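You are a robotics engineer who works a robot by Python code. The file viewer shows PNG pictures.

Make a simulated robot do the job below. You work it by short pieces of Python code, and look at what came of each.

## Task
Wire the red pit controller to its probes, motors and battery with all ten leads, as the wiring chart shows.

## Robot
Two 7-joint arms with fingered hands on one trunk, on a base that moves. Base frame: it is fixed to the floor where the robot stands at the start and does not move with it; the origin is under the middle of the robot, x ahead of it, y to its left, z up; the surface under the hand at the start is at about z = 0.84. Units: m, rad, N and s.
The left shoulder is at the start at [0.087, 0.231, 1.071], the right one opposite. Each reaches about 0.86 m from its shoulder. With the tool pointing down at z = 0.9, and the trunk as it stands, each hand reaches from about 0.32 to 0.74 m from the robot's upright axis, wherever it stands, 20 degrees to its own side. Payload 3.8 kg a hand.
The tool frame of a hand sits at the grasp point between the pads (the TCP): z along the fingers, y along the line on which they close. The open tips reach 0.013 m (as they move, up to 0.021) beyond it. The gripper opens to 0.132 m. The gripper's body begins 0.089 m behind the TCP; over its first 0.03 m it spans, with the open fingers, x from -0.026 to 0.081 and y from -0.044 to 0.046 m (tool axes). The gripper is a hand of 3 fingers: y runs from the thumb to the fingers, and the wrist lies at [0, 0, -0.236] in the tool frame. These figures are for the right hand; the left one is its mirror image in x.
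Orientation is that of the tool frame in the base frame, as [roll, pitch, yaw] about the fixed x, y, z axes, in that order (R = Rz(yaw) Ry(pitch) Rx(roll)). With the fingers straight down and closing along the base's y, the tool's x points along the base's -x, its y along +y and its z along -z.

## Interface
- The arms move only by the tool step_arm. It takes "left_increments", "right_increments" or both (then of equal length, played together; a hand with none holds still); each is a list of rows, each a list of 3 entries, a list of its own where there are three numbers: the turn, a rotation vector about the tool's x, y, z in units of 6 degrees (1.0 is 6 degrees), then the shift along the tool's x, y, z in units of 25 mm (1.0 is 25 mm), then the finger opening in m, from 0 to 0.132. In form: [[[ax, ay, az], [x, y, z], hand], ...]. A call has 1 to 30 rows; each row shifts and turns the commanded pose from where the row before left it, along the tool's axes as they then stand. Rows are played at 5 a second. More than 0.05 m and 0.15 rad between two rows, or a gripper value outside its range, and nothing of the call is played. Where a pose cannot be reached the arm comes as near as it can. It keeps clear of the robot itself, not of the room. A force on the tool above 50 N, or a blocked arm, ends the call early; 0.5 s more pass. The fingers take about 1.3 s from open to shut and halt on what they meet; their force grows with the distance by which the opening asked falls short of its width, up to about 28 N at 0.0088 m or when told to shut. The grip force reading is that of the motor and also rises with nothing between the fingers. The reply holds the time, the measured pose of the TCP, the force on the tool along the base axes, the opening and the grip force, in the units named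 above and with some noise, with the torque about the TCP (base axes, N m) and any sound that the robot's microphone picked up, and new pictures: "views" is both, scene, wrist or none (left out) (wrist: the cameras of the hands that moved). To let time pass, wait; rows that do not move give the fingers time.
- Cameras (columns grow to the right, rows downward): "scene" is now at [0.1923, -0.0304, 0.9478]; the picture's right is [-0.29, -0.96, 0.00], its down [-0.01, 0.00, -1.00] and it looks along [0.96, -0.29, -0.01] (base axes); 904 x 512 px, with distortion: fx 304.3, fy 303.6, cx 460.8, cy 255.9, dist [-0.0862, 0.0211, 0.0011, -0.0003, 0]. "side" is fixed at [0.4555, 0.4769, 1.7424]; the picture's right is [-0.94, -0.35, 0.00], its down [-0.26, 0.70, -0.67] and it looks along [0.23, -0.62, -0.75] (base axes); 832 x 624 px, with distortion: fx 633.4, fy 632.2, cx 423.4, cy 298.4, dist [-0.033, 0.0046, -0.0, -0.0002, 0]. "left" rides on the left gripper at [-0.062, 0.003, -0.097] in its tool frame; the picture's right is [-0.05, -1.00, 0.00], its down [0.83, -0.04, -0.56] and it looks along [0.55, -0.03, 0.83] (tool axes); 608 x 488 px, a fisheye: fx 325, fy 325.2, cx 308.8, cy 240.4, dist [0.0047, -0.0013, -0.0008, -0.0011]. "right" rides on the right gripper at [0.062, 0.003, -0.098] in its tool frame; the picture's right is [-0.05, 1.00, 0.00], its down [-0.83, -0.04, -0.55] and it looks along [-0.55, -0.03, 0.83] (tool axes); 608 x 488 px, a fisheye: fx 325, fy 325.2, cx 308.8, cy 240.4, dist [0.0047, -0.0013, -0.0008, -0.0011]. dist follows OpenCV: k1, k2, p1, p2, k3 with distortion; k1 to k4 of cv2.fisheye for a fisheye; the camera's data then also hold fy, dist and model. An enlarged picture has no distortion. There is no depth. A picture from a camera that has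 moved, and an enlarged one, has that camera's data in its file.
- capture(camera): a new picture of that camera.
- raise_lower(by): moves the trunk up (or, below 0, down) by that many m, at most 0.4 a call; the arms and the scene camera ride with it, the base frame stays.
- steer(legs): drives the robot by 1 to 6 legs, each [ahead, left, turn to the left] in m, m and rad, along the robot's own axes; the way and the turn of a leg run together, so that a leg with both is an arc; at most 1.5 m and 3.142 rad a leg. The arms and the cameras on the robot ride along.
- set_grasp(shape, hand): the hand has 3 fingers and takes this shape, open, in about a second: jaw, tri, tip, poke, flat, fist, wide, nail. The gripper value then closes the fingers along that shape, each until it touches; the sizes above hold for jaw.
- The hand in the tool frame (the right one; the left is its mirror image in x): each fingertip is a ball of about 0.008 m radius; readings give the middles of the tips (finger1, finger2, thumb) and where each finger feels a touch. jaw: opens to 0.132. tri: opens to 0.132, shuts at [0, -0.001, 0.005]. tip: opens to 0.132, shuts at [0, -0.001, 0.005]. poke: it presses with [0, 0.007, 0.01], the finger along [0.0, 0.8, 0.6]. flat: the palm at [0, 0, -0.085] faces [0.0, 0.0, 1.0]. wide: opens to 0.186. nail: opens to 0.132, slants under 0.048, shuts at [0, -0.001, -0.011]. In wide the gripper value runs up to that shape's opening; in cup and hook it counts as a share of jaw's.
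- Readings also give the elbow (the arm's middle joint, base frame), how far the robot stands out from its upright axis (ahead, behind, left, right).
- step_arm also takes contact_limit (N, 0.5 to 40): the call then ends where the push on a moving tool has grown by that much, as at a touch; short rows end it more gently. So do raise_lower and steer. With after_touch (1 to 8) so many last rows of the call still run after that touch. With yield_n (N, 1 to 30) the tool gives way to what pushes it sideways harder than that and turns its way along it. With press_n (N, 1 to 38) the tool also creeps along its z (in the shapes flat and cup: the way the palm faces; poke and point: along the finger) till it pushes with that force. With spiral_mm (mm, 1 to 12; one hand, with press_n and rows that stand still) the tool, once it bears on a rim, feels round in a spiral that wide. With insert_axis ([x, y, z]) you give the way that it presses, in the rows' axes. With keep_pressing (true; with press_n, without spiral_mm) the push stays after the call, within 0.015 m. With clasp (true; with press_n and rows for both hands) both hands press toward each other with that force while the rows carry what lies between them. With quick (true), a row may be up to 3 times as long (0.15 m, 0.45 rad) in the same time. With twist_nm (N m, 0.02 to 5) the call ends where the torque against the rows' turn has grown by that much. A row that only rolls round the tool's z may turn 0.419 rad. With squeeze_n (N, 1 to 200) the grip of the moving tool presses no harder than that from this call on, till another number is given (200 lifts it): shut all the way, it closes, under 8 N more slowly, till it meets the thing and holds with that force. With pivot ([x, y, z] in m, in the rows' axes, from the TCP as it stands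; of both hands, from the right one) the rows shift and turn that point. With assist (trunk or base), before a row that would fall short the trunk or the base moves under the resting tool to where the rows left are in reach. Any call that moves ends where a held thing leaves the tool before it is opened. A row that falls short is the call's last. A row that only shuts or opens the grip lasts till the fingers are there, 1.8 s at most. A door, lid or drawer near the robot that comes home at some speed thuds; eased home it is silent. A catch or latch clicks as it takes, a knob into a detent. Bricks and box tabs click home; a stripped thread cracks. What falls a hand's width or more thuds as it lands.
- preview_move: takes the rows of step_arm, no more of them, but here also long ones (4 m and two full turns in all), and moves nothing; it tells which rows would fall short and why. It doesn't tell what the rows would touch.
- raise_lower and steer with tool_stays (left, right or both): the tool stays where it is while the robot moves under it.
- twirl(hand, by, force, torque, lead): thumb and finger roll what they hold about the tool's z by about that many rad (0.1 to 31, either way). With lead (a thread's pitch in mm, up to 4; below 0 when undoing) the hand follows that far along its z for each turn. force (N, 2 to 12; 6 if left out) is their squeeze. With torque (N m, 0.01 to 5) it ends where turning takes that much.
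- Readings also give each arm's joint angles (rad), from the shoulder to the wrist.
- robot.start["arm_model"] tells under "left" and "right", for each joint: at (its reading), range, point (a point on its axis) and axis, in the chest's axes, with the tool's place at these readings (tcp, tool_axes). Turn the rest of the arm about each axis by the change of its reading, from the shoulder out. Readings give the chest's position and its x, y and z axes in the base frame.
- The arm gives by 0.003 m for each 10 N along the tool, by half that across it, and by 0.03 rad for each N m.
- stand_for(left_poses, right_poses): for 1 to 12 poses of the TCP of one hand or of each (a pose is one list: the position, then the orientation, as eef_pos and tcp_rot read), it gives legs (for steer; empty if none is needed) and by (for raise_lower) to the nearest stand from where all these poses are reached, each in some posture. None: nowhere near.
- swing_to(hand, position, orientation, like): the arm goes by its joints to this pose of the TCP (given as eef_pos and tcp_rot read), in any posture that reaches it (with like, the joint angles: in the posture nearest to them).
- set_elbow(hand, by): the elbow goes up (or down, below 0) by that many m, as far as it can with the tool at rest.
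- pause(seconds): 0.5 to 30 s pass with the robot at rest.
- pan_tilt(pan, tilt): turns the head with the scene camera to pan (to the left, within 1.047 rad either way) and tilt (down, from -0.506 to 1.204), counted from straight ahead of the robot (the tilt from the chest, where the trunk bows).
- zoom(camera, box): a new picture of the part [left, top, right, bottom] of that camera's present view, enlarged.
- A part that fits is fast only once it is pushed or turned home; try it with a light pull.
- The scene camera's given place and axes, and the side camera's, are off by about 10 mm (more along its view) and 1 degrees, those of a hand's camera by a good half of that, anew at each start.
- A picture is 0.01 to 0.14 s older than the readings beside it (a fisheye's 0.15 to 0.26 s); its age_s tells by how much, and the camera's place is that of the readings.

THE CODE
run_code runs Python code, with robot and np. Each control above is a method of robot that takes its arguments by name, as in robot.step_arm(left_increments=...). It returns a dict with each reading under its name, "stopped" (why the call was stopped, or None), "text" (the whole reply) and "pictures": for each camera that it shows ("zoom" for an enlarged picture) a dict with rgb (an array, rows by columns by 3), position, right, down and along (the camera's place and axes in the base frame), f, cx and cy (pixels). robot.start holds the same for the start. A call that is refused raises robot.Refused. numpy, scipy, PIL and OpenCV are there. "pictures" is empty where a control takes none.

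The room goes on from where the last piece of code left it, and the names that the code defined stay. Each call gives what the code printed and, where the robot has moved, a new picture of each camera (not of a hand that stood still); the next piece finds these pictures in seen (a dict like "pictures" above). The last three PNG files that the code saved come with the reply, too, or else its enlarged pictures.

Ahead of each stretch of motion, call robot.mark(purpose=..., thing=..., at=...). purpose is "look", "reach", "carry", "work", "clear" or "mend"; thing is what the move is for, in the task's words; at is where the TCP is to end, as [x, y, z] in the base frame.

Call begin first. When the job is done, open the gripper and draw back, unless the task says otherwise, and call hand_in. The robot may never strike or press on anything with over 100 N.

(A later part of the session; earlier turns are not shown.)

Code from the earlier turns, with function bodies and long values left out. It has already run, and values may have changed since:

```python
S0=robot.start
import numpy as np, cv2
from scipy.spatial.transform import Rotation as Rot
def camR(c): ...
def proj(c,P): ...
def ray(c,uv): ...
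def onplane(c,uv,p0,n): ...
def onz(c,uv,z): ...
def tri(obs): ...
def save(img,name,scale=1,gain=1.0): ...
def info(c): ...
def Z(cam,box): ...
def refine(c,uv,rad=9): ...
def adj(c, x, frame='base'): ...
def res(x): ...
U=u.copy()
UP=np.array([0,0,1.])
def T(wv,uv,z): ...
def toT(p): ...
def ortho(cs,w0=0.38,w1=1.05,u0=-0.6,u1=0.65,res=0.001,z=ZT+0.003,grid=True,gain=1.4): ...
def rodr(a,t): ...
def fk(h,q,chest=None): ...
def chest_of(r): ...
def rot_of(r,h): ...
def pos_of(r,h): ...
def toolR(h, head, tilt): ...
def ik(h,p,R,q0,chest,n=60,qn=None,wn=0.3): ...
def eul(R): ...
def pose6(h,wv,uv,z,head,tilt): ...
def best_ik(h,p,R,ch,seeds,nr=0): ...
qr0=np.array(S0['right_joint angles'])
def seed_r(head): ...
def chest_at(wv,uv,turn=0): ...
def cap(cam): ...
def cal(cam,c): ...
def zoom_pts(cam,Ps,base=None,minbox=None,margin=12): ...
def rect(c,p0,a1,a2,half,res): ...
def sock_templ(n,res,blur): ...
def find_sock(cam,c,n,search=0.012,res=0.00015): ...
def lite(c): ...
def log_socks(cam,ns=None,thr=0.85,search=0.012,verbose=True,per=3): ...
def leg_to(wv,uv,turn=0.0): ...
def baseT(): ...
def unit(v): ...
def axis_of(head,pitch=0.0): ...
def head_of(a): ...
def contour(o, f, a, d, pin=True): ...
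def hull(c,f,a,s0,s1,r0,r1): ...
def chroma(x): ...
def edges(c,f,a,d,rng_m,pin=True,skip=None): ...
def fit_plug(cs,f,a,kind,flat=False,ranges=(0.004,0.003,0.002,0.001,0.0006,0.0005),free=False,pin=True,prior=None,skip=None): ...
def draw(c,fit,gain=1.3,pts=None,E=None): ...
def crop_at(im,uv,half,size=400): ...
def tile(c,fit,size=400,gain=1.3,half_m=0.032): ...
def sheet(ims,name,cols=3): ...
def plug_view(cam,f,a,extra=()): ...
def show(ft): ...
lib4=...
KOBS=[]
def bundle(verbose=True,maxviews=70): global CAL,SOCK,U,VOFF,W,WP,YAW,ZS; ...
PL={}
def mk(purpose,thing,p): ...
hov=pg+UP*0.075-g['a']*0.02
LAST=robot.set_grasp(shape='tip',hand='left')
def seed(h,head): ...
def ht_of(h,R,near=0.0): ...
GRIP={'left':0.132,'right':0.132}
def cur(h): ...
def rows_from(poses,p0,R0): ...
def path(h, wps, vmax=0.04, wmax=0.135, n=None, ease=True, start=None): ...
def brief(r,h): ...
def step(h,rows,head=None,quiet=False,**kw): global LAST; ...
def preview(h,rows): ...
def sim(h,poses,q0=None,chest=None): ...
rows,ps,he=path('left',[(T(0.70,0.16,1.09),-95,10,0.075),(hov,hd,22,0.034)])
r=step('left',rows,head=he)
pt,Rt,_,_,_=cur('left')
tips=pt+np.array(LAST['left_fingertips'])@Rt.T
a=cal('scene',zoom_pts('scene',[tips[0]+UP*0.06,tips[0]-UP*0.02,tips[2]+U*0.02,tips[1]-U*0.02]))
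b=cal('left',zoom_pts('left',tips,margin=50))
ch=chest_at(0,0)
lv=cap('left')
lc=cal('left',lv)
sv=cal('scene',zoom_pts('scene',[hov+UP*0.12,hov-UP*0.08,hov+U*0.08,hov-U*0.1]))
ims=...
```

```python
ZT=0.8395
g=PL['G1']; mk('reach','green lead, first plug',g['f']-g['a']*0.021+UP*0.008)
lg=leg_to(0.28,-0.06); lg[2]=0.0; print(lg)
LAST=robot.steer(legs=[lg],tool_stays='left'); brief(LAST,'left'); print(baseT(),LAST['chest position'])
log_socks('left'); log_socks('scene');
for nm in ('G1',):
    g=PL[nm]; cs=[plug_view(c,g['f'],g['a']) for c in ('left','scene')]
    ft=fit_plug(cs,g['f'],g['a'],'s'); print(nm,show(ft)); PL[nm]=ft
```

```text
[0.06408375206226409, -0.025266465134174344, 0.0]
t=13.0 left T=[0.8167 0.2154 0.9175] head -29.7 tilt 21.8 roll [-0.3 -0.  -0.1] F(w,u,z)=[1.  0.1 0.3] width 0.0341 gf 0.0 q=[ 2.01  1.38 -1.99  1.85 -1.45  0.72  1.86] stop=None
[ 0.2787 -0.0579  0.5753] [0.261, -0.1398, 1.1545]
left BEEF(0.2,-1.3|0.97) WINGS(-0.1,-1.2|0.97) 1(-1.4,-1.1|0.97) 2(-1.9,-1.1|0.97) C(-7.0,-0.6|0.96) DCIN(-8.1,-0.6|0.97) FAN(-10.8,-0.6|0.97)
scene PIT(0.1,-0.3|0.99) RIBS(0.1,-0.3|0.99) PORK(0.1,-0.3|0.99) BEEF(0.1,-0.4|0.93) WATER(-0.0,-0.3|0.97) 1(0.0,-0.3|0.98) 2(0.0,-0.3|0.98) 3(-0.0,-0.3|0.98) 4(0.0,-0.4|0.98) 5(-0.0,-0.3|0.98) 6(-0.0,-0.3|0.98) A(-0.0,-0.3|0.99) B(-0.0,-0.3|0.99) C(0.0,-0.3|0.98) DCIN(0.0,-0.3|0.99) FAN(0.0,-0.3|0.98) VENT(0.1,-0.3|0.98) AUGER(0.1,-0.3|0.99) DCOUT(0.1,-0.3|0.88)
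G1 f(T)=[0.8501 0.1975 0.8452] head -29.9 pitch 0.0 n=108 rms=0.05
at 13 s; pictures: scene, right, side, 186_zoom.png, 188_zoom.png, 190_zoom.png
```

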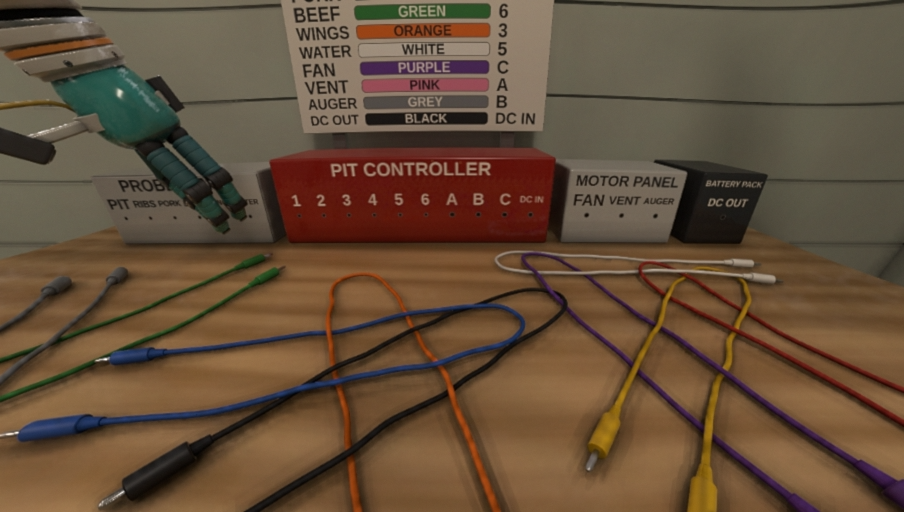

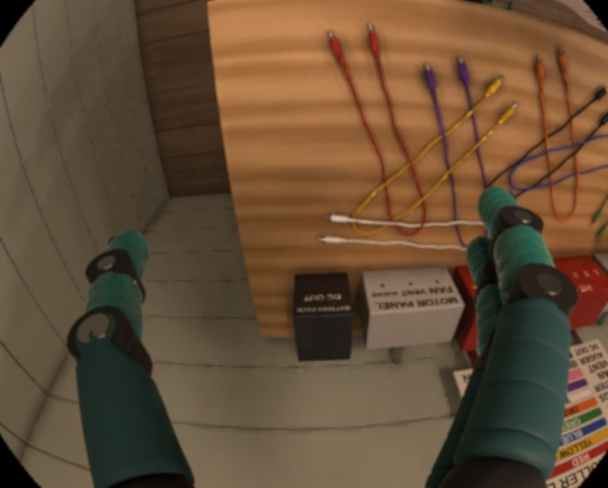

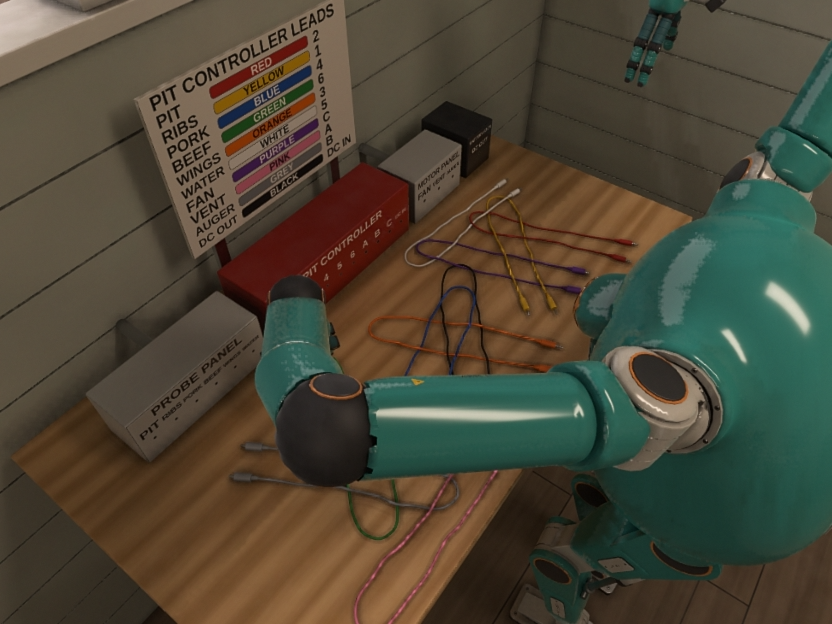

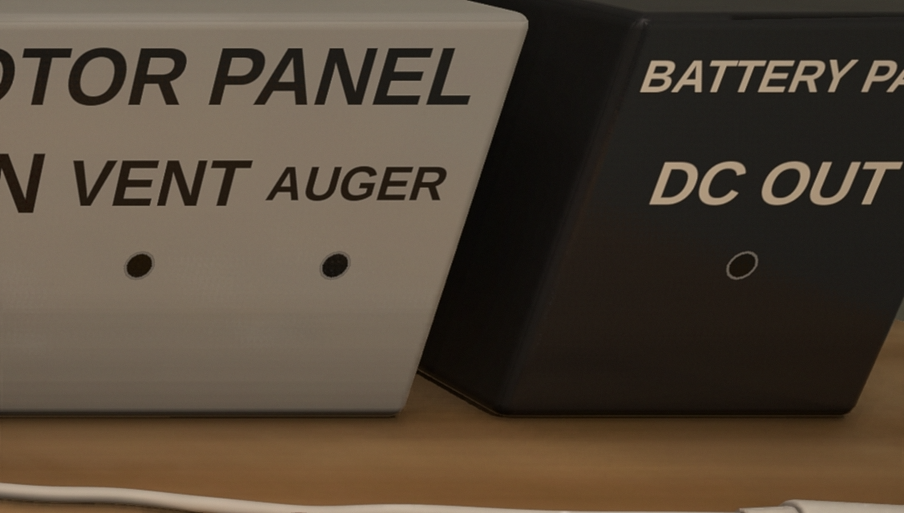

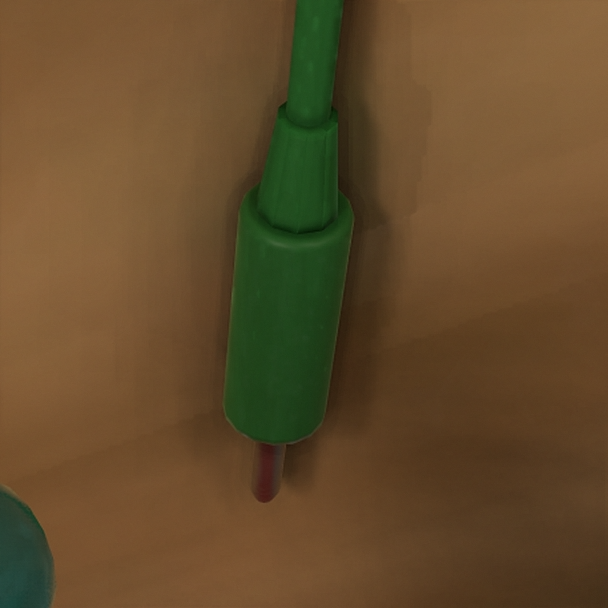

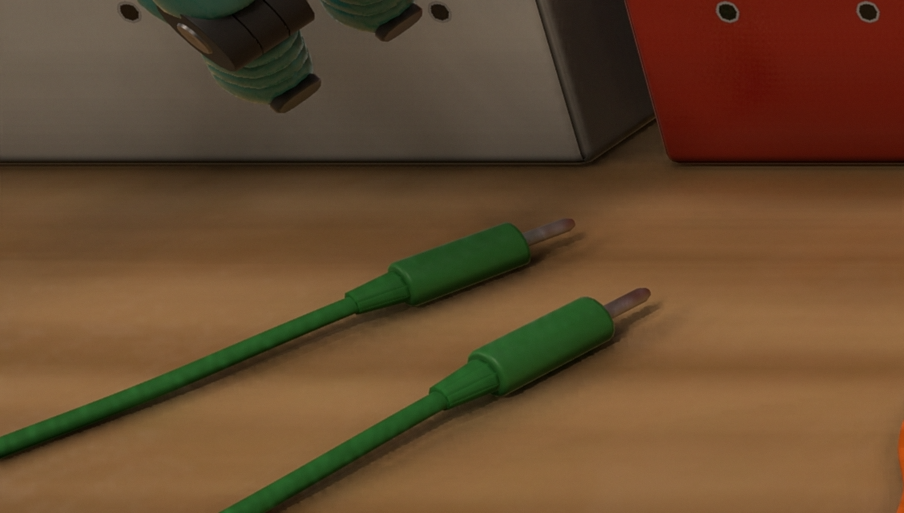

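```python
g=PL['G1']; hd=head_of(g['a'])[0]; a0=axis_of(hd); S_GRIP=0.0205
pg=g['f']-a0*S_GRIP; pg[2]=ZT+0.0133
ROLL=np.array([-0.035,0,0])
mk('reach','green lead, first plug',pg)
rows,ps,he=path('left',[(pg+UP*0.03,hd,3,0.024,ROLL),(pg+UP*0.006,hd,0,0.023,ROLL)],vmax=0.02,wmax=0.1)
print(len(rows),preview('left',rows))
r=step('left',rows,head=he); print(r['left_fingertips'])
rows=[[[0,0,0],[0,0,0.08],0.023]]*5
r=step('left',rows,contact_limit=2.5); print(r['left_fingertips'],r['left_torque'])
def look(h,name='a.png',gain=1.7,fit=None):
    pt,Rt,_,_,_=cur(h); fw=Rt[:,0]*(1 if h=='left' else -1)
    pts=[pt+fw*0.04+Rt[:,2]*0.008,pt-fw*0.03+Rt[:,2]*0.008,pt+Rt[:,1]*0.03,pt-Rt[:,1]*0.03]
    c1=cal(h,zoom_pts(h,pts,margin=5)); c2=cal('scene',zoom_pts('scene',pts+[pt+UP*0.02,pt-UP*0.02],margin=5))
    sheet([draw(c1,fit,gain),draw(c2,fit,gain)],name,2); return c1,c2
c1,c2=look('left')
```

```text
6 every row is in reach
left fingertips at the last pose, as now bent (base frame): [[0.831, -0.049, 0.855], [0.847, -0.066, 0.855], [0.876, -0.022, 0.854]]
t=14.6 left T=[0.8335 0.2056 0.8576] head -30.0 tilt -0.1 roll [-2.4  0.   0. ] F(w,u,z)=[-0.1 -0.  -0.4] width 0.0238 gf 0.1 q=[ 1.89  1.02 -1.95  1.39 -1.16  1.07  1.63] stop=None
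   > left joints allow a turn about the tool's z of: [4.712, -1.571]
[[-0.0112, 0.0187, 0.0049], [0.0122, 0.0183, 0.0045], [-0.0002, -0.0195, 0.0047]]
t=15.9 left T=[0.8342 0.2048 0.8548] head -30.0 tilt -0.1 roll [-2.3  0.   0. ] F(w,u,z)=[0.1 1.  0.2] width 0.0233 gf 0.0 q=[ 1.89  1.02 -1.95  1.39 -1.16  1.06  1.63] stop=stopped in row 4 (left hand): the force on the tool changed by as much as was asked; the commanded pose now lies on the row's line, as far along as the tool got
   > left_touch: [-, -, [-0.0006, -0.0228, 0.0145]]
   > left joints allow a turn about the tool's z of: [4.712, -1.571]
   > stopped in row 4 (left hand): the force on the tool changed by as much as was asked; the commanded pose now lies on the row's line, as far along as the tool got
[[-0.0112, 0.0187, 0.0049], [0.0122, 0.0183, 0.0045], [0.0002, -0.0215, 0.0037]] [0.01, -0.04, -0.03]
at 16 s; pictures: scene, left, side, a.png
```

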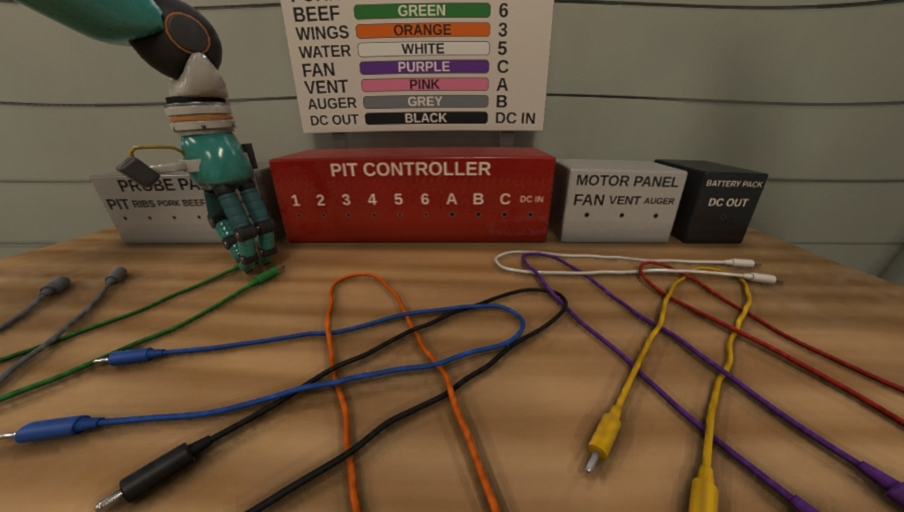

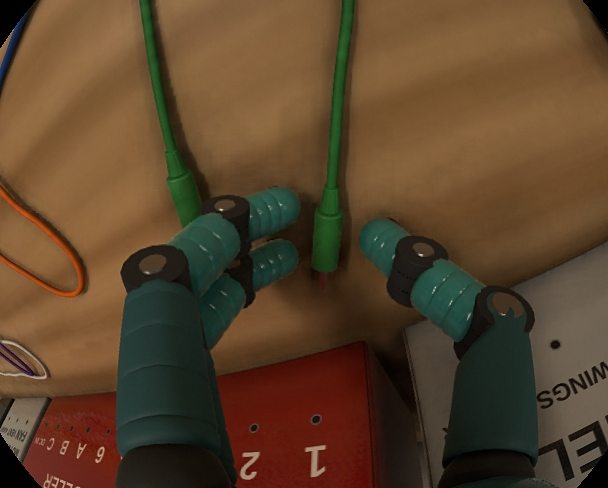

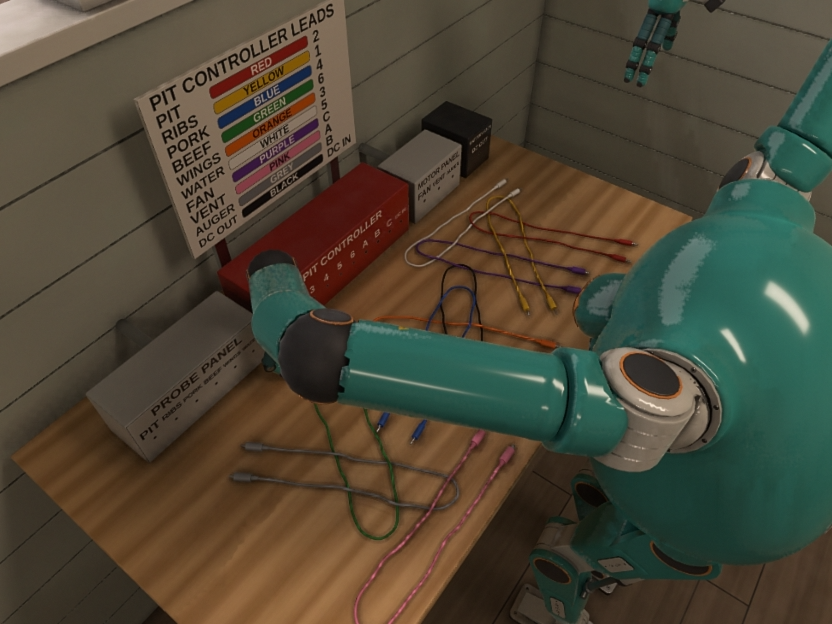

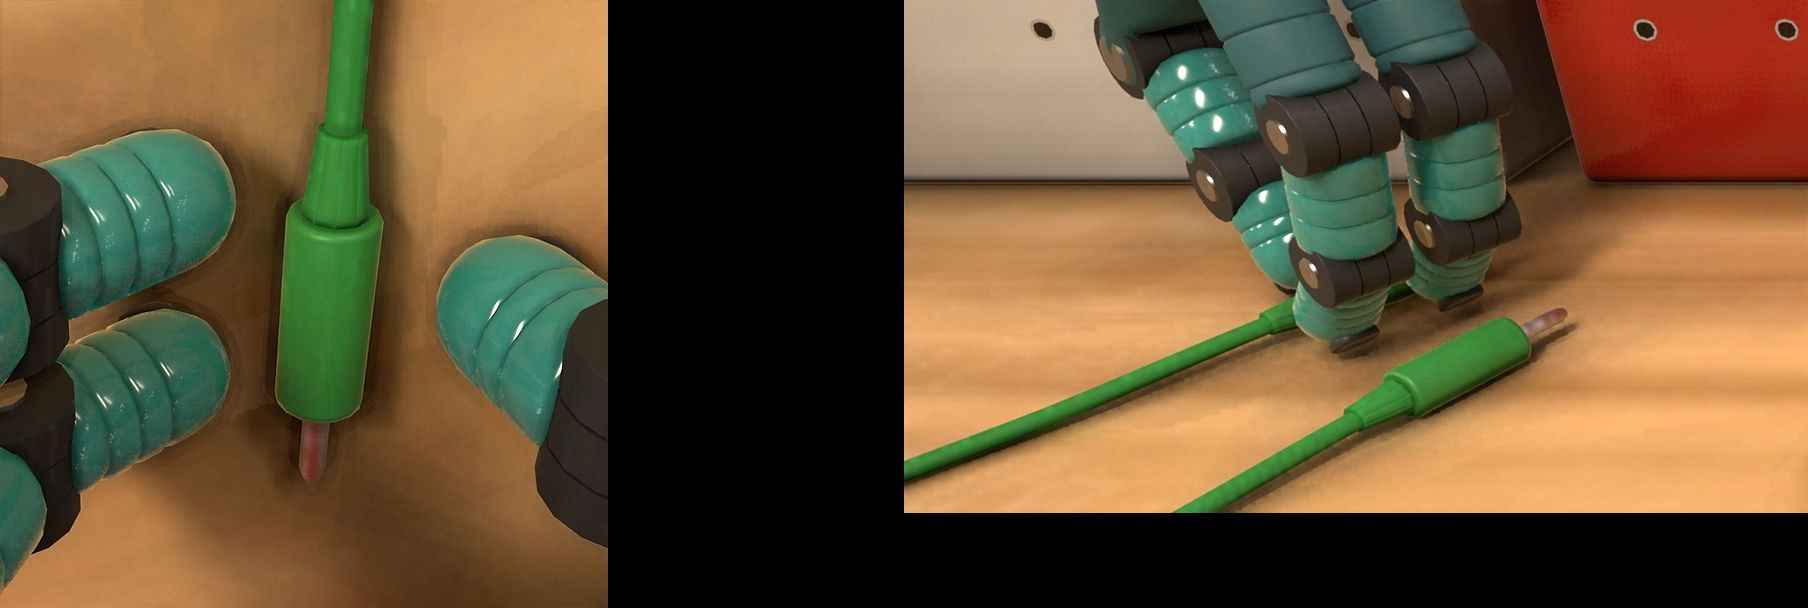

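```python
def intool(h,ft):
    pt,Rt,_,_,_=cur(h); return (ft['f']-pt)@Rt,ft['a']@Rt
g=PL['G1']; c1=plug_view('left',g['f'],g['a'])
ft=fit_plug([c1],g['f'],g['a'],'s'); print(show(ft)); print(intool('left',ft))
pt,Rt,_,_,_=cur('left'); tips=pt+np.array(LAST['left_fingertips'])@Rt.T
b=cal('left',zoom_pts('left',tips,margin=35)); save(draw(b,ft,1.8,tips),'b.png',scale=1.5)
print('cam in tool',(b['position']-pt)@Rt)
log_socks('left');
```

```text
f(T)=[0.848  0.1998 0.8445] head -29.8 pitch -2.0 n=61 rms=0.01
(array([ 0.0144, -0.0029,  0.0101]), array([ 0.9994, -0.0053,  0.0333]))
cam in tool [-0.0694  0.0073 -0.0967]
left WINGS(1.3,-3.2|0.97) 1(-0.1,-3.4|0.97) 2(-0.8,-3.4|0.97) 6(-4.3,-3.7|0.92) A(-5.4,-3.7|0.95) B(-6.5,-3.8|0.96) C(-7.7,-3.8|0.96) DCIN(-9.2,-3.7|0.95)
at 16 s; pictures: b.png
```

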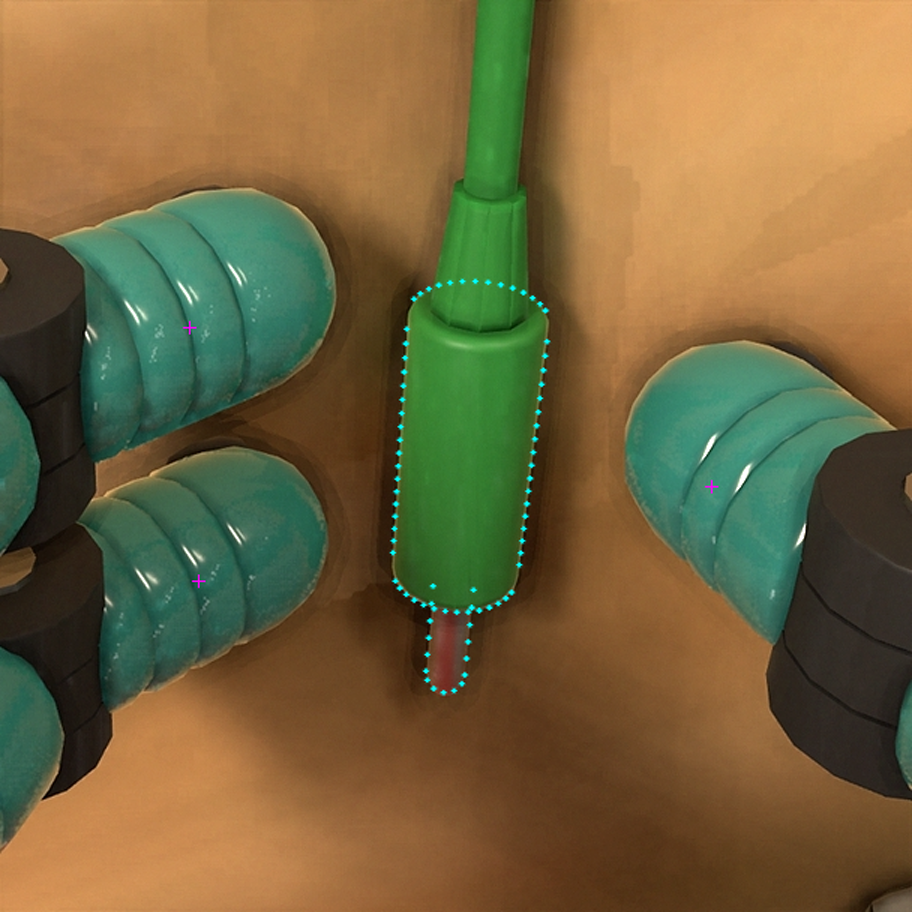

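```python
lib4=lib4.replace("np.array([.0004]*3+[.001]*3)","(np.array([.0003]*3+[.0006]*3) if v[0]=='scene' else np.array([.0008]*3+[.0015]*3))"); 
_k=KOBS; exec(lib4); KOBS=_k; open('lib4.py','w').write(lib4)
bundle()
for v in VOFF: print(v,np.round(VOFF[v]*1e3,2))
c1=plug_view('left',g['f'],g['a'])
ft=fit_plug([c1],g['f'],g['a'],'s'); print(show(ft)); print(intool('left',ft))
b=cal('left',zoom_pts('left',tips,margin=35)); save(draw(b,ft,1.8,tips),'b.png',scale=1.5)
print('cam in tool',(b['position']-pt)@Rt, (cap('left')['position']-pt)@Rt)
p,R,_,_=fk('left',LAST['left_joint angles'],chest_of(LAST)); print(toT(p),toT(pt),Rot.from_matrix(Rt.T@R).as_rotvec())
```

```text
rms 0.46 max 3.3  yaw -16.540 WP 0.9096(1.3) ZS 0.8848(1.4)
scene [11.8  5.8  6.1  4.2  7.2  5. ] +- [1.1 1.2 1.2 2.  0.9 0.4]
side [-8.4 -2.  -7.  -7.1 15.   1.6] +- [2.3 2.1 3.  1.6 1.4 1.4]
right [ 0.7 -3.7 -0.8 -5.8 -2.2  6.5] +- [1.4 1.8 2.  2.7 1.2 1.3]
left [-6.2 -4.1 -4.  -4.7 -4.5 -2.2] +- [1.4 1.5 1.2 3.2 1.6 1.6]
('left', 4) [-0.28  0.4   0.35 -1.02 -1.31  0.52]
('left', 8) [-0.18 -1.01 -0.22  0.61 -0.18 -0.07]
('left', 10) [-0.02 -1.06 -0.29  0.45 -0.96  0.04]
('left', 11) [0.6  0.09 1.16 0.9  2.06 1.12]
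('left', 13) [-0.28  1.55 -0.99 -1.25  0.41 -1.95]
('right', -997) [-0.14  0.15  0.48 -0.1  -0.73 -0.77]
('right', 3) [ 0.36 -0.42 -2.   -0.3   0.58  1.17]
('right', 7) [-0.18  0.12  0.89  0.14  0.03 -0.07]
('scene', -999) [-0.02  0.11 -0.03 -0.33 -0.08 -0.06]
('scene', 1) [ 0.03  0.09  0.24 -0.1  -0.09  0.04]
('scene', 5) [-0.   -0.07 -0.13  0.19  0.07  0.06]
('scene', 9) [ 0.05 -0.08 -0.08  0.19 -0.02 -0.01]
('scene', 12) [-0.04 -0.03  0.02  0.05  0.14 -0.01]
f(T)=[0.8488 0.1991 0.8456] head -29.7 pitch -2.0 n=61 rms=0.02
(array([ 0.0152, -0.003 ,  0.0091]), array([ 0.9994, -0.0079,  0.0339]))
cam in tool [-0.0684  0.0076 -0.0978] [-0.0631  0.0011 -0.0968]
[0.8346 0.2062 0.8563] [0.8343 0.2045 0.8548] [0.0002 0.0015 0.0003]
at 16 s; pictures: b.png
```

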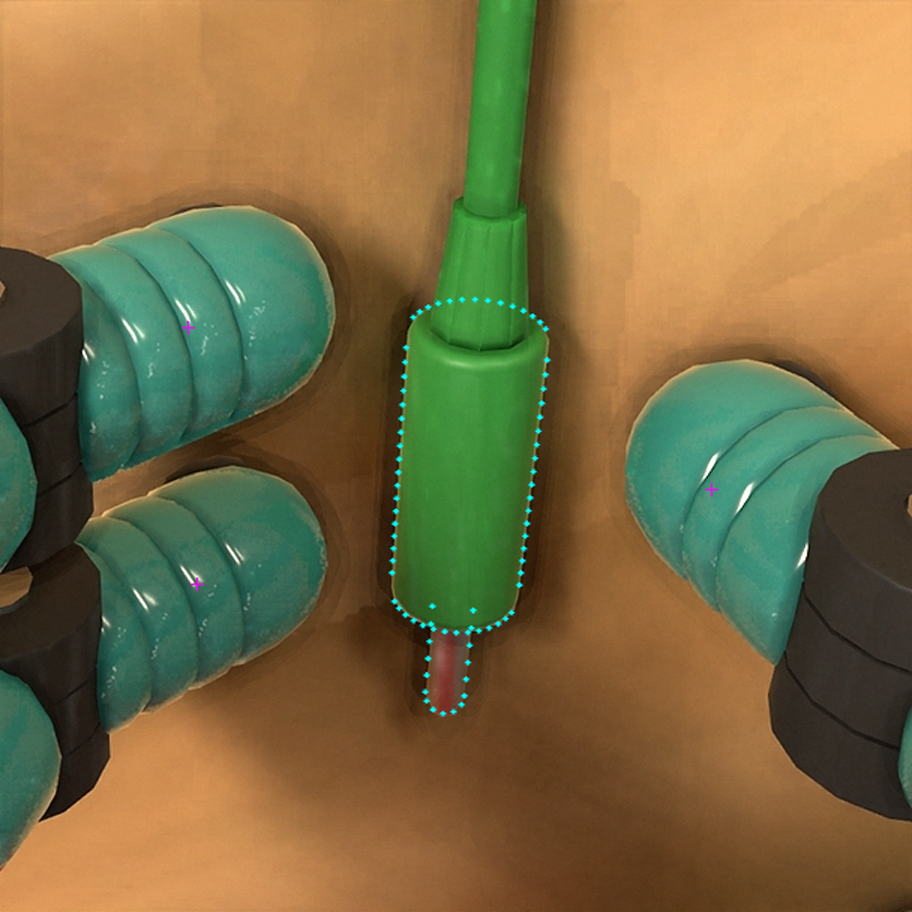

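```python
pt,Rt,hd,ti,dl=cur('left')
mk('reach','green lead, first plug',pt-Rt[:,0]*0.004)
rows=[[[0.38,0,0],[-0.16,-0.01,-0.02],0.023]]+[[[0,0,0],[0,0,0.05],0.023]]*4
r=step('left',rows,contact_limit=2.5); print(r['left_fingertips'],r['left_torque'])
r=step('left',[[[0,0,0],[0,0,0],0.0]],squeeze_n=15); print(r['left_fingertips'],r['left_torque'])
c1,c2=look('left')
```

```text
t=17.2 left T=[0.8294 0.2071 0.8544] head -29.9 tilt 0.2 roll [ 0. -0.  0.] F(w,u,z)=[-0.7 -0.4  0.3] width 0.0233 gf 0.2 q=[ 1.91  1.03 -1.98  1.44 -1.22  1.04  1.69] stop=stopped in row 4 (left hand): the force on the tool changed by as much as was asked; the commanded pose now lies on the row's line, as far along as the tool got
   > left joints allow a turn about the tool's z of: [4.712, -1.571]
   > stopped in row 4 (left hand): the force on the tool changed by as much as was asked; the commanded pose now lies on the row's line, as far along as the tool got
[[-0.0112, 0.0187, 0.0049], [0.0122, 0.0183, 0.0045], [0.0002, -0.0215, 0.0037]] [0.0, 0.01, 0.0]
t=18.5 left T=[0.8295 0.207  0.8548] head -29.9 tilt 0.2 roll [ 0. -0.  0.] F(w,u,z)=[ 0.2 -0.2  1.5] width 0.0033 gf 9.6 q=[ 1.91  1.03 -1.98  1.44 -1.22  1.04  1.69] stop=None
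   > left_mean force: [0.15, 0.16, 0.77]
   > left_touch: [[-0.0115, 0.0032, 0.0085], [0.0109, 0.0049, 0.0069], [-0.0006, -0.0042, 0.0071]]
   > right_mean force: [-0.16, 0.03, -0.05]
   > left joints allow a turn about the tool's z of: [4.712, -1.571]
[[-0.0121, 0.0083, 0.0052], [0.0128, 0.01, 0.0051], [0.0004, -0.01, 0.0038]] [0.02, 0.06, 0.01]
at 19 s; pictures: scene, left, side, a.png
```

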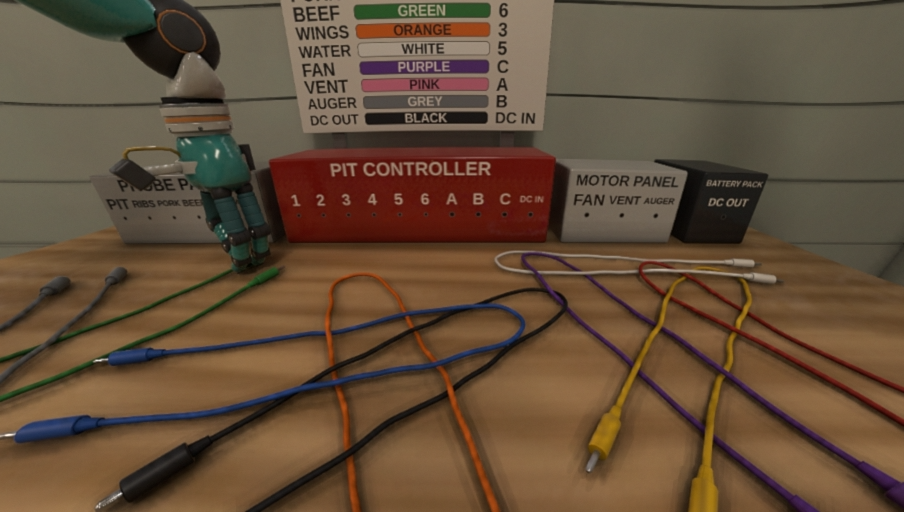

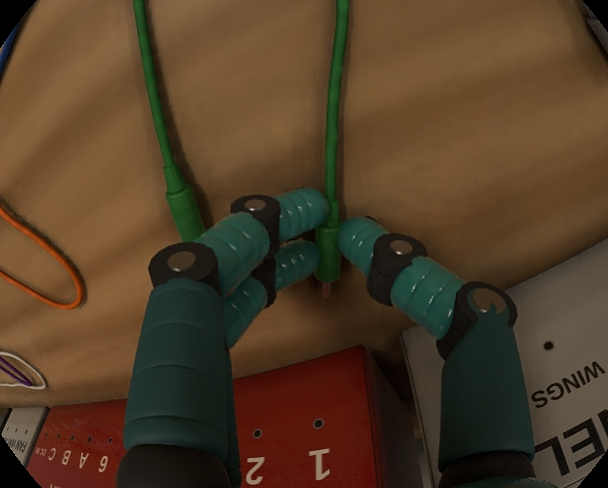

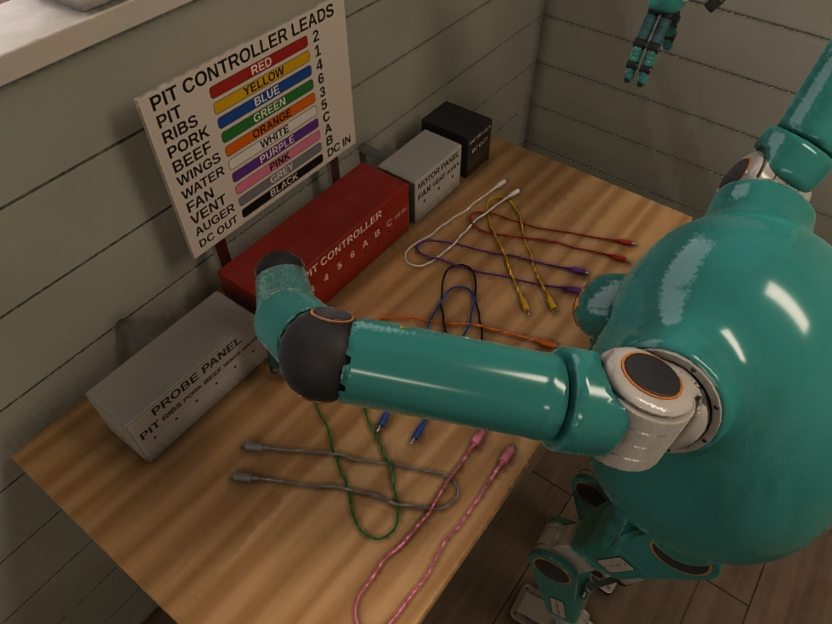

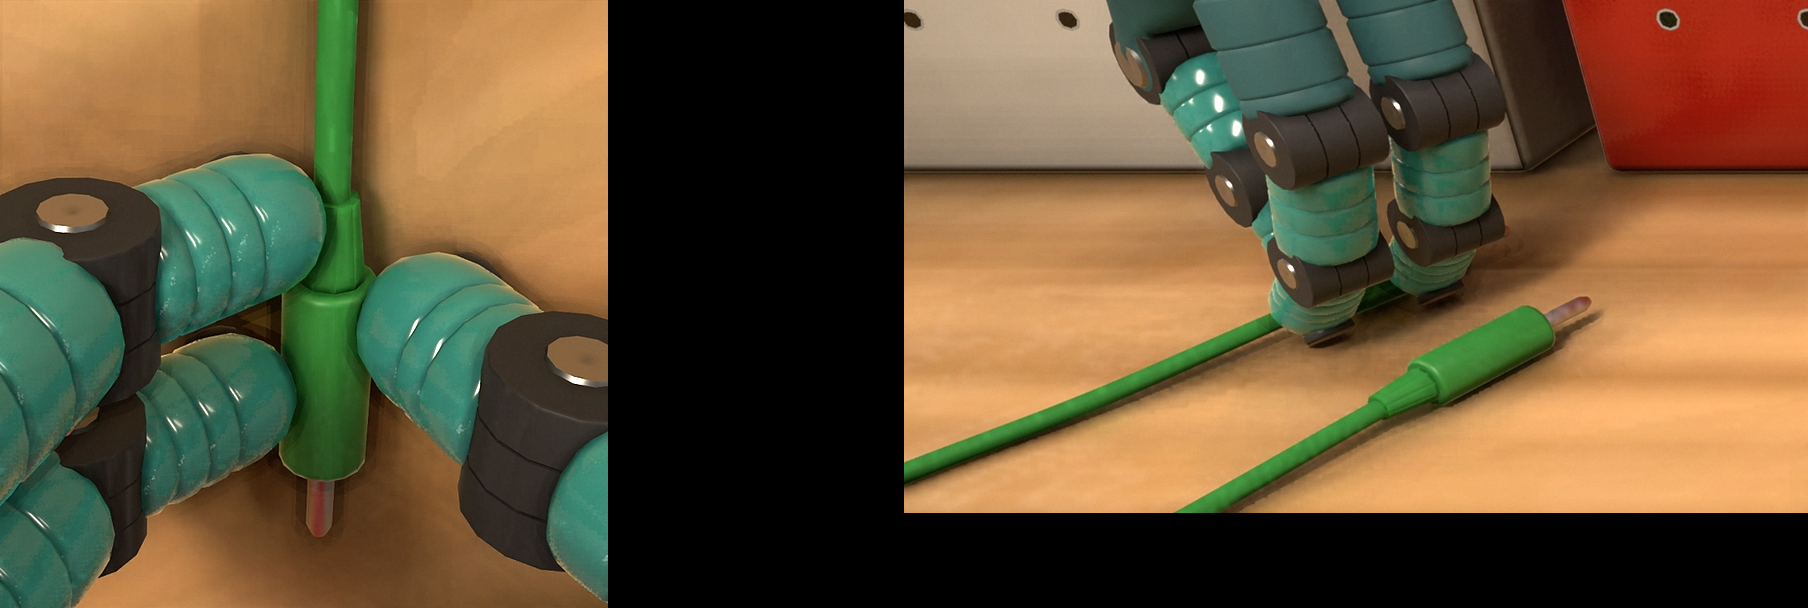

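```python
lib6=r'''
REL=globals().get('REL',{'left':[],'right':[]})
def log_rel(h,c=None,r=None):
    c=c or cap(h); r=r or LAST; Rt=rot_of(r,h); REL[h].append(((c['position']-pos_of(r,h))@Rt,camR(c)@Rt))
def nominal(h):
    # average over both hands (mirror images) and the stated mount
    ps=[];Rs=[]; M=np.diag([-1.,1,1]); Fx=np.diag([-1.,1,1])
    for k in REL:
        for p,R in REL[k]:
            if k==h: ps.append(p); Rs.append(R)
            else: Rs.append(Fx@R@M)
    u,s,vt=np.linalg.svd(np.mean(Rs,0)); p0=np.array([-0.062,0.003,-0.097]) if h=='left' else np.array([0.062,0.003,-0.098])
    return (p0*8+np.sum(ps,0))/(8+len(ps)),u@vt
def handcam(h,c,pose):
    # picture c of hand h, placed by the tool pose (p,R) instead of its own noisy place
    p,R=NOM[h]; c=dict(c); c['position']=pose[0]+pose[1]@p; c['right'],c['down'],c['along']=R@pose[1].T; return cal(h,c)
def pose_est(h):
    c=cap(h); p,R=NOM[h]; R1=rot_of(LAST,h); R2=camR(c).T@R; Rm=R1@Rot.from_rotvec(0.5*Rot.from_matrix(R1.T@R2).as_rotvec()).as_matrix()
    return 0.5*(pos_of(LAST,h)+c['position']-Rm@p),Rm
def fwd(h): return np.array([1.,0,0]) if h=='left' else np.array([-1.,0,0])
def hand_zoom(h,pose,pts,margin=8):
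    base=handcam(h,cap(h),pose); uv=proj(base,pts); lo,hi=uv.min(0)-margin,uv.max(0)+margin; cc=(lo+hi)/2; sx=max(hi[0]-lo[0],hi[1]-lo[1],608/6)/2
    cc=np.clip(cc,[sx,sx],[608-sx,488-sx]); return handcam(h,Z(h,[max(0,cc[0]-sx),max(0,cc[1]-sx),min(608,cc[0]+sx),min(488,cc[1]+sx)]),pose)
INH={}
def finger_skip(h,pose,c):
    # outline points that the fingertips hide
    tp=np.array(LAST[h+'_fingertips']); 
    def skip(Pw,kind):
        if kind!=0: return False
        q=(Pw-pose[0])@pose[1]; side=1 if q[1]>0 else -1
        return any(np.sign(t[1])==side and -0.003<(q-t)@fwd(h)-0.0015+0.003<0.009 for t in tp)
    return skip
def in_hand(h,kind,f0=None,a0=None,pose=None,scene=False,ranges=(0.003,0.002,0.001,0.0006,0.0005)):
    pose=pose or pose_est(h); p,R=pose
    if f0 is None: f0,a0=INH[h]
    f,a=p+R@f0,R@a0; c=hand_zoom(h,pose,[f+a*0.02,f-a*0.036,f+R[:,1]*0.01,f-R[:,1]*0.01]); cs=[c]
    if scene: cs.append(plug_view('scene',f,a))
    ft=fit_plug(cs,f,a,kind,ranges=ranges,skip=finger_skip(h,pose,c)); ft['ft']=(ft['f']-p)@R; ft['at']=ft['a']@R; ft['cs']=cs
    print('in hand f',np.round(ft['ft']*1e3,1),'yaw %.1f pitch %.1f'%(np.degrees(np.arcsin(ft['at'][1])),-np.degrees(np.arcsin(ft['at'][2]))),'tip',np.round((ft['ft']+ft['at']*ft['d']['Lp'])*1e3,1),'n',ft['n'],'rms %.2f'%ft['rms'])
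    return ft
'''
open('lib6.py','w').write(lib6); exec(lib6)
for h in ('left','right'):
    log_rel(h,S0['pictures'][h],S0); log_rel(h)
NOM={h:nominal(h) for h in REL}; print(NOM)
ft=in_hand('left','s',np.array([0.021,0,0.0095]),fwd('left')); INH['left']=(ft['ft'],ft['at']); ims=[tile(ft['cs'][0],ft,500,1.7)]
pt=pos_of(LAST,'left'); mk('carry','green lead, first plug',pt+UP*0.036)
r=step('left',[[[0,0,0],[0,0,-0.2],0.0]]+[[[0,0,0],[0,0,-0.32],0.0]]*4); print(r['left_fingertips']); log_rel('left'); log_rel('right')
ft=in_hand('left','s'); INH['left']=(ft['ft'],ft['at']); ims+=[tile(ft['cs'][0],ft,500,1.7)]
c=plug_view('scene',ft['f'],ft['a']); ims+=[tile(c,ft,500,1.7)]; sheet(ims,'a.png')
```

```text
{'left': (array([-0.0621,  0.0029, -0.097 ]), array([[-0.0522, -0.9986,  0.0008],
       [ 0.8309, -0.0439, -0.5546],
       [ 0.5539, -0.0283,  0.8321]])), 'right': (array([ 0.0621,  0.003 , -0.0979]), array([[-0.0522,  0.9986, -0.0008],
       [-0.8309, -0.0439, -0.5546],
       [-0.5539, -0.0283,  0.8321]]))}
in hand f [21.8 -2.6  9. ] yaw -2.8 pitch 0.0 tip [35.6 -3.3  9. ] n 40 rms 0.03
t=19.7 left T=[0.8285 0.2062 0.8685] head -29.9 tilt 0.2 roll [ 0. -0.  0.] F(w,u,z)=[ 0.3 -1.2 -0.6] width 0.0003 gf 15.4 q=[ 1.93  1.05 -1.97  1.46 -1.21  1.07  1.69] stop=stopped in row 4 (left hand): the held thing left the tool; the commanded pose is now the measured one
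   > left joints allow a turn about the tool's z of: [4.712, -1.571]
   > stopped in row 4 (left hand): the held thing left the tool; the commanded pose is now the measured one
[[-0.0115, 0.0046, 0.0036], [0.0117, 0.0052, 0.0055], [0.0004, -0.0048, 0.003]]
in hand f [ 6.7 -0.4 -6. ] yaw 0.1 pitch -18.6 tip [19.8 -0.4 -1.6] n 15 rms 0.05
at 20 s; pictures: scene, left, side, a.png
```

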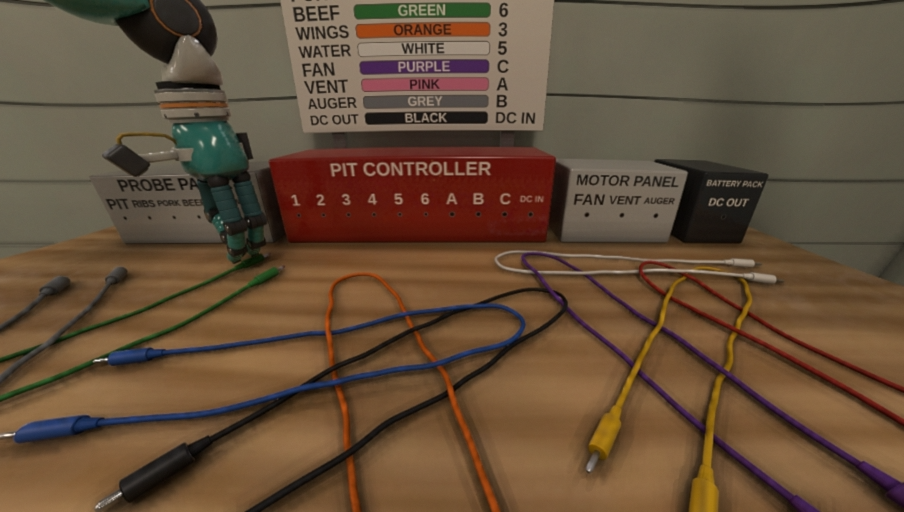

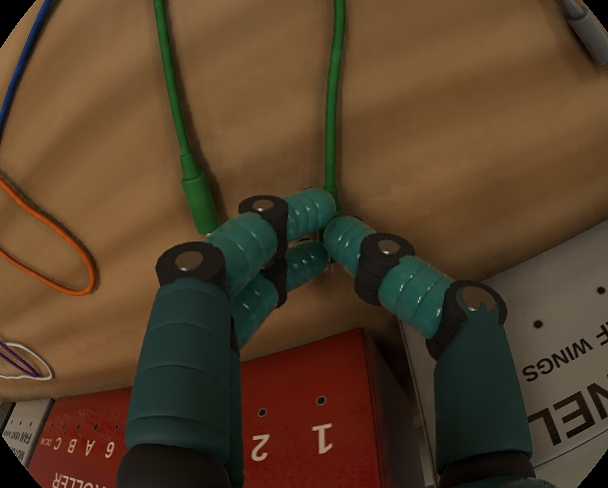

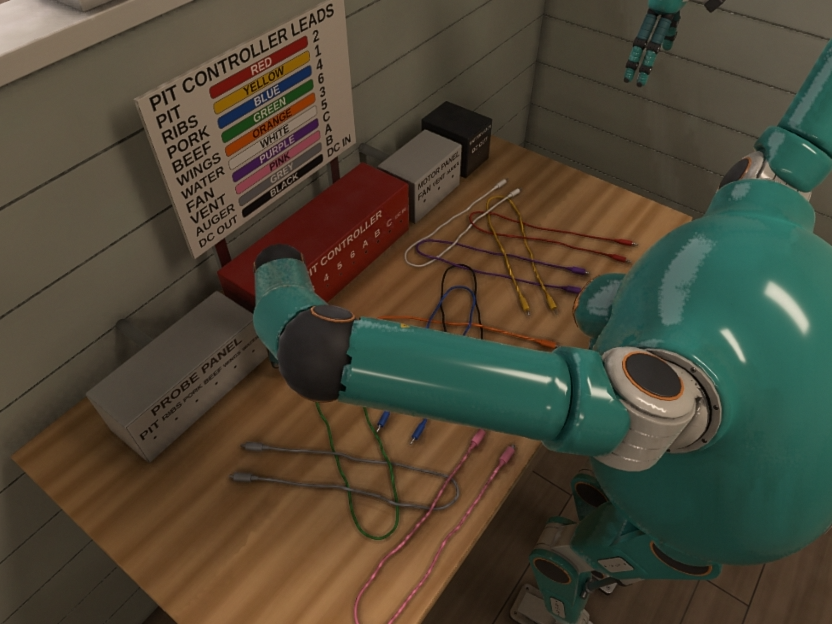

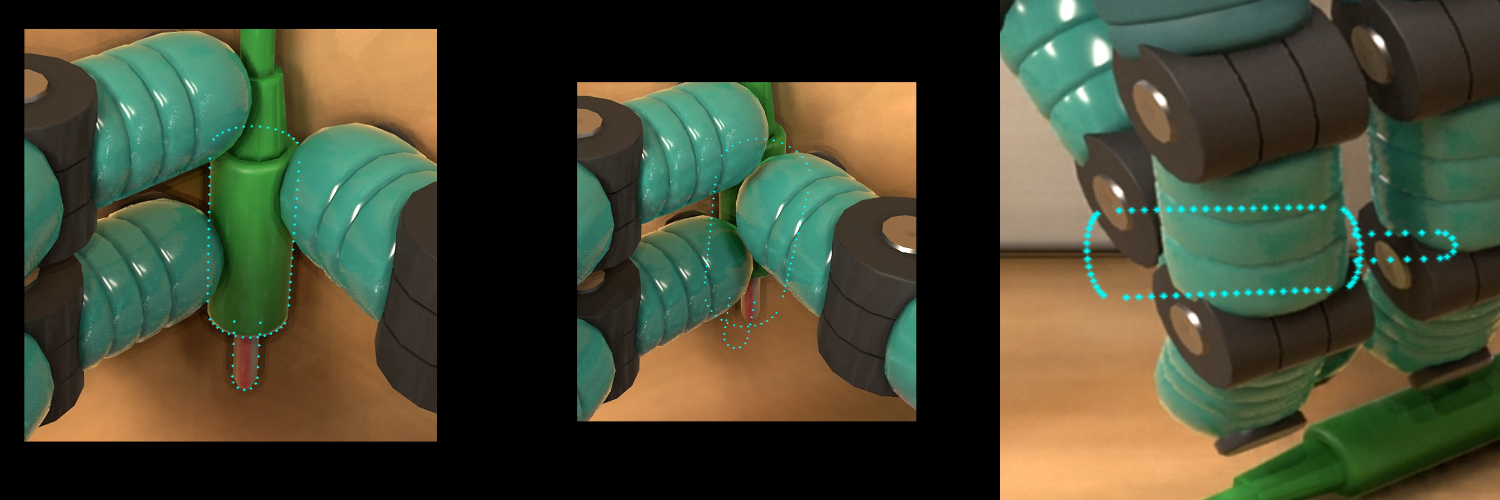

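```python
g=PL['G1']; cs=[plug_view('scene',g['f'],g['a'])]
pt=pos_of(LAST,'left'); mk('mend','green lead, first plug',pt+UP*0.018)
r=step('left',[[[0,0,0],[0,0,-0.36],0.015],[[0,0,0],[0,0,-0.36],0.03]]); log_rel('left')
LAST=robot.set_grasp(shape='nail',hand='left'); brief(LAST,'left'); print(LAST['left_fingertips']); GRIP['left']=LAST['left_width']; log_rel('left')
cs=[plug_view(c,g['f'],g['a']) for c in ('left','scene')]
ft=fit_plug(cs,g['f'],g['a'],'s'); print(show(ft)); PL['G1']=ft
sheet([tile(c,ft) for c in cs],'a.png'); log_socks('left');
```

```text
t=20.6 left T=[0.829  0.2073 0.8861] head -29.9 tilt 0.2 roll [ 0. -0.  0.] F(w,u,z)=[ 0.   0.  -0.2] width 0.0287 gf 0.0 q=[ 1.96  1.07 -1.96  1.47 -1.2   1.1   1.69] stop=None
   > left joints allow a turn about the tool's z of: [4.712, -1.571]
t=21.5 left T=[0.8289 0.2072 0.8863] head -29.9 tilt 0.2 roll [ 0. -0.  0.] F(w,u,z)=[-0.   0.7  0.6] width 0.1319 gf 0.1 q=[ 1.96  1.06 -1.96  1.47 -1.2   1.1   1.69] stop=None
[[-0.0113, 0.0733, 0.0061], [0.0119, 0.0736, 0.0059], [0.0, -0.0738, 0.0047]]
f(T)=[0.8512 0.199  0.8456] head -25.6 pitch -0.2 n=101 rms=0.03
left BEEF(0.2,-0.8|0.97) WATER(-0.1,-0.6|0.97) 1(-0.5,-0.5|0.97) 2(-0.7,-0.4|0.97) 3(-1.0,-0.4|0.97) B(-2.2,-0.1|0.96) C(-2.4,-0.1|0.95) DCIN(-2.7,-0.1|0.95)
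at 22 s; pictures: scene, left, side, a.png
```

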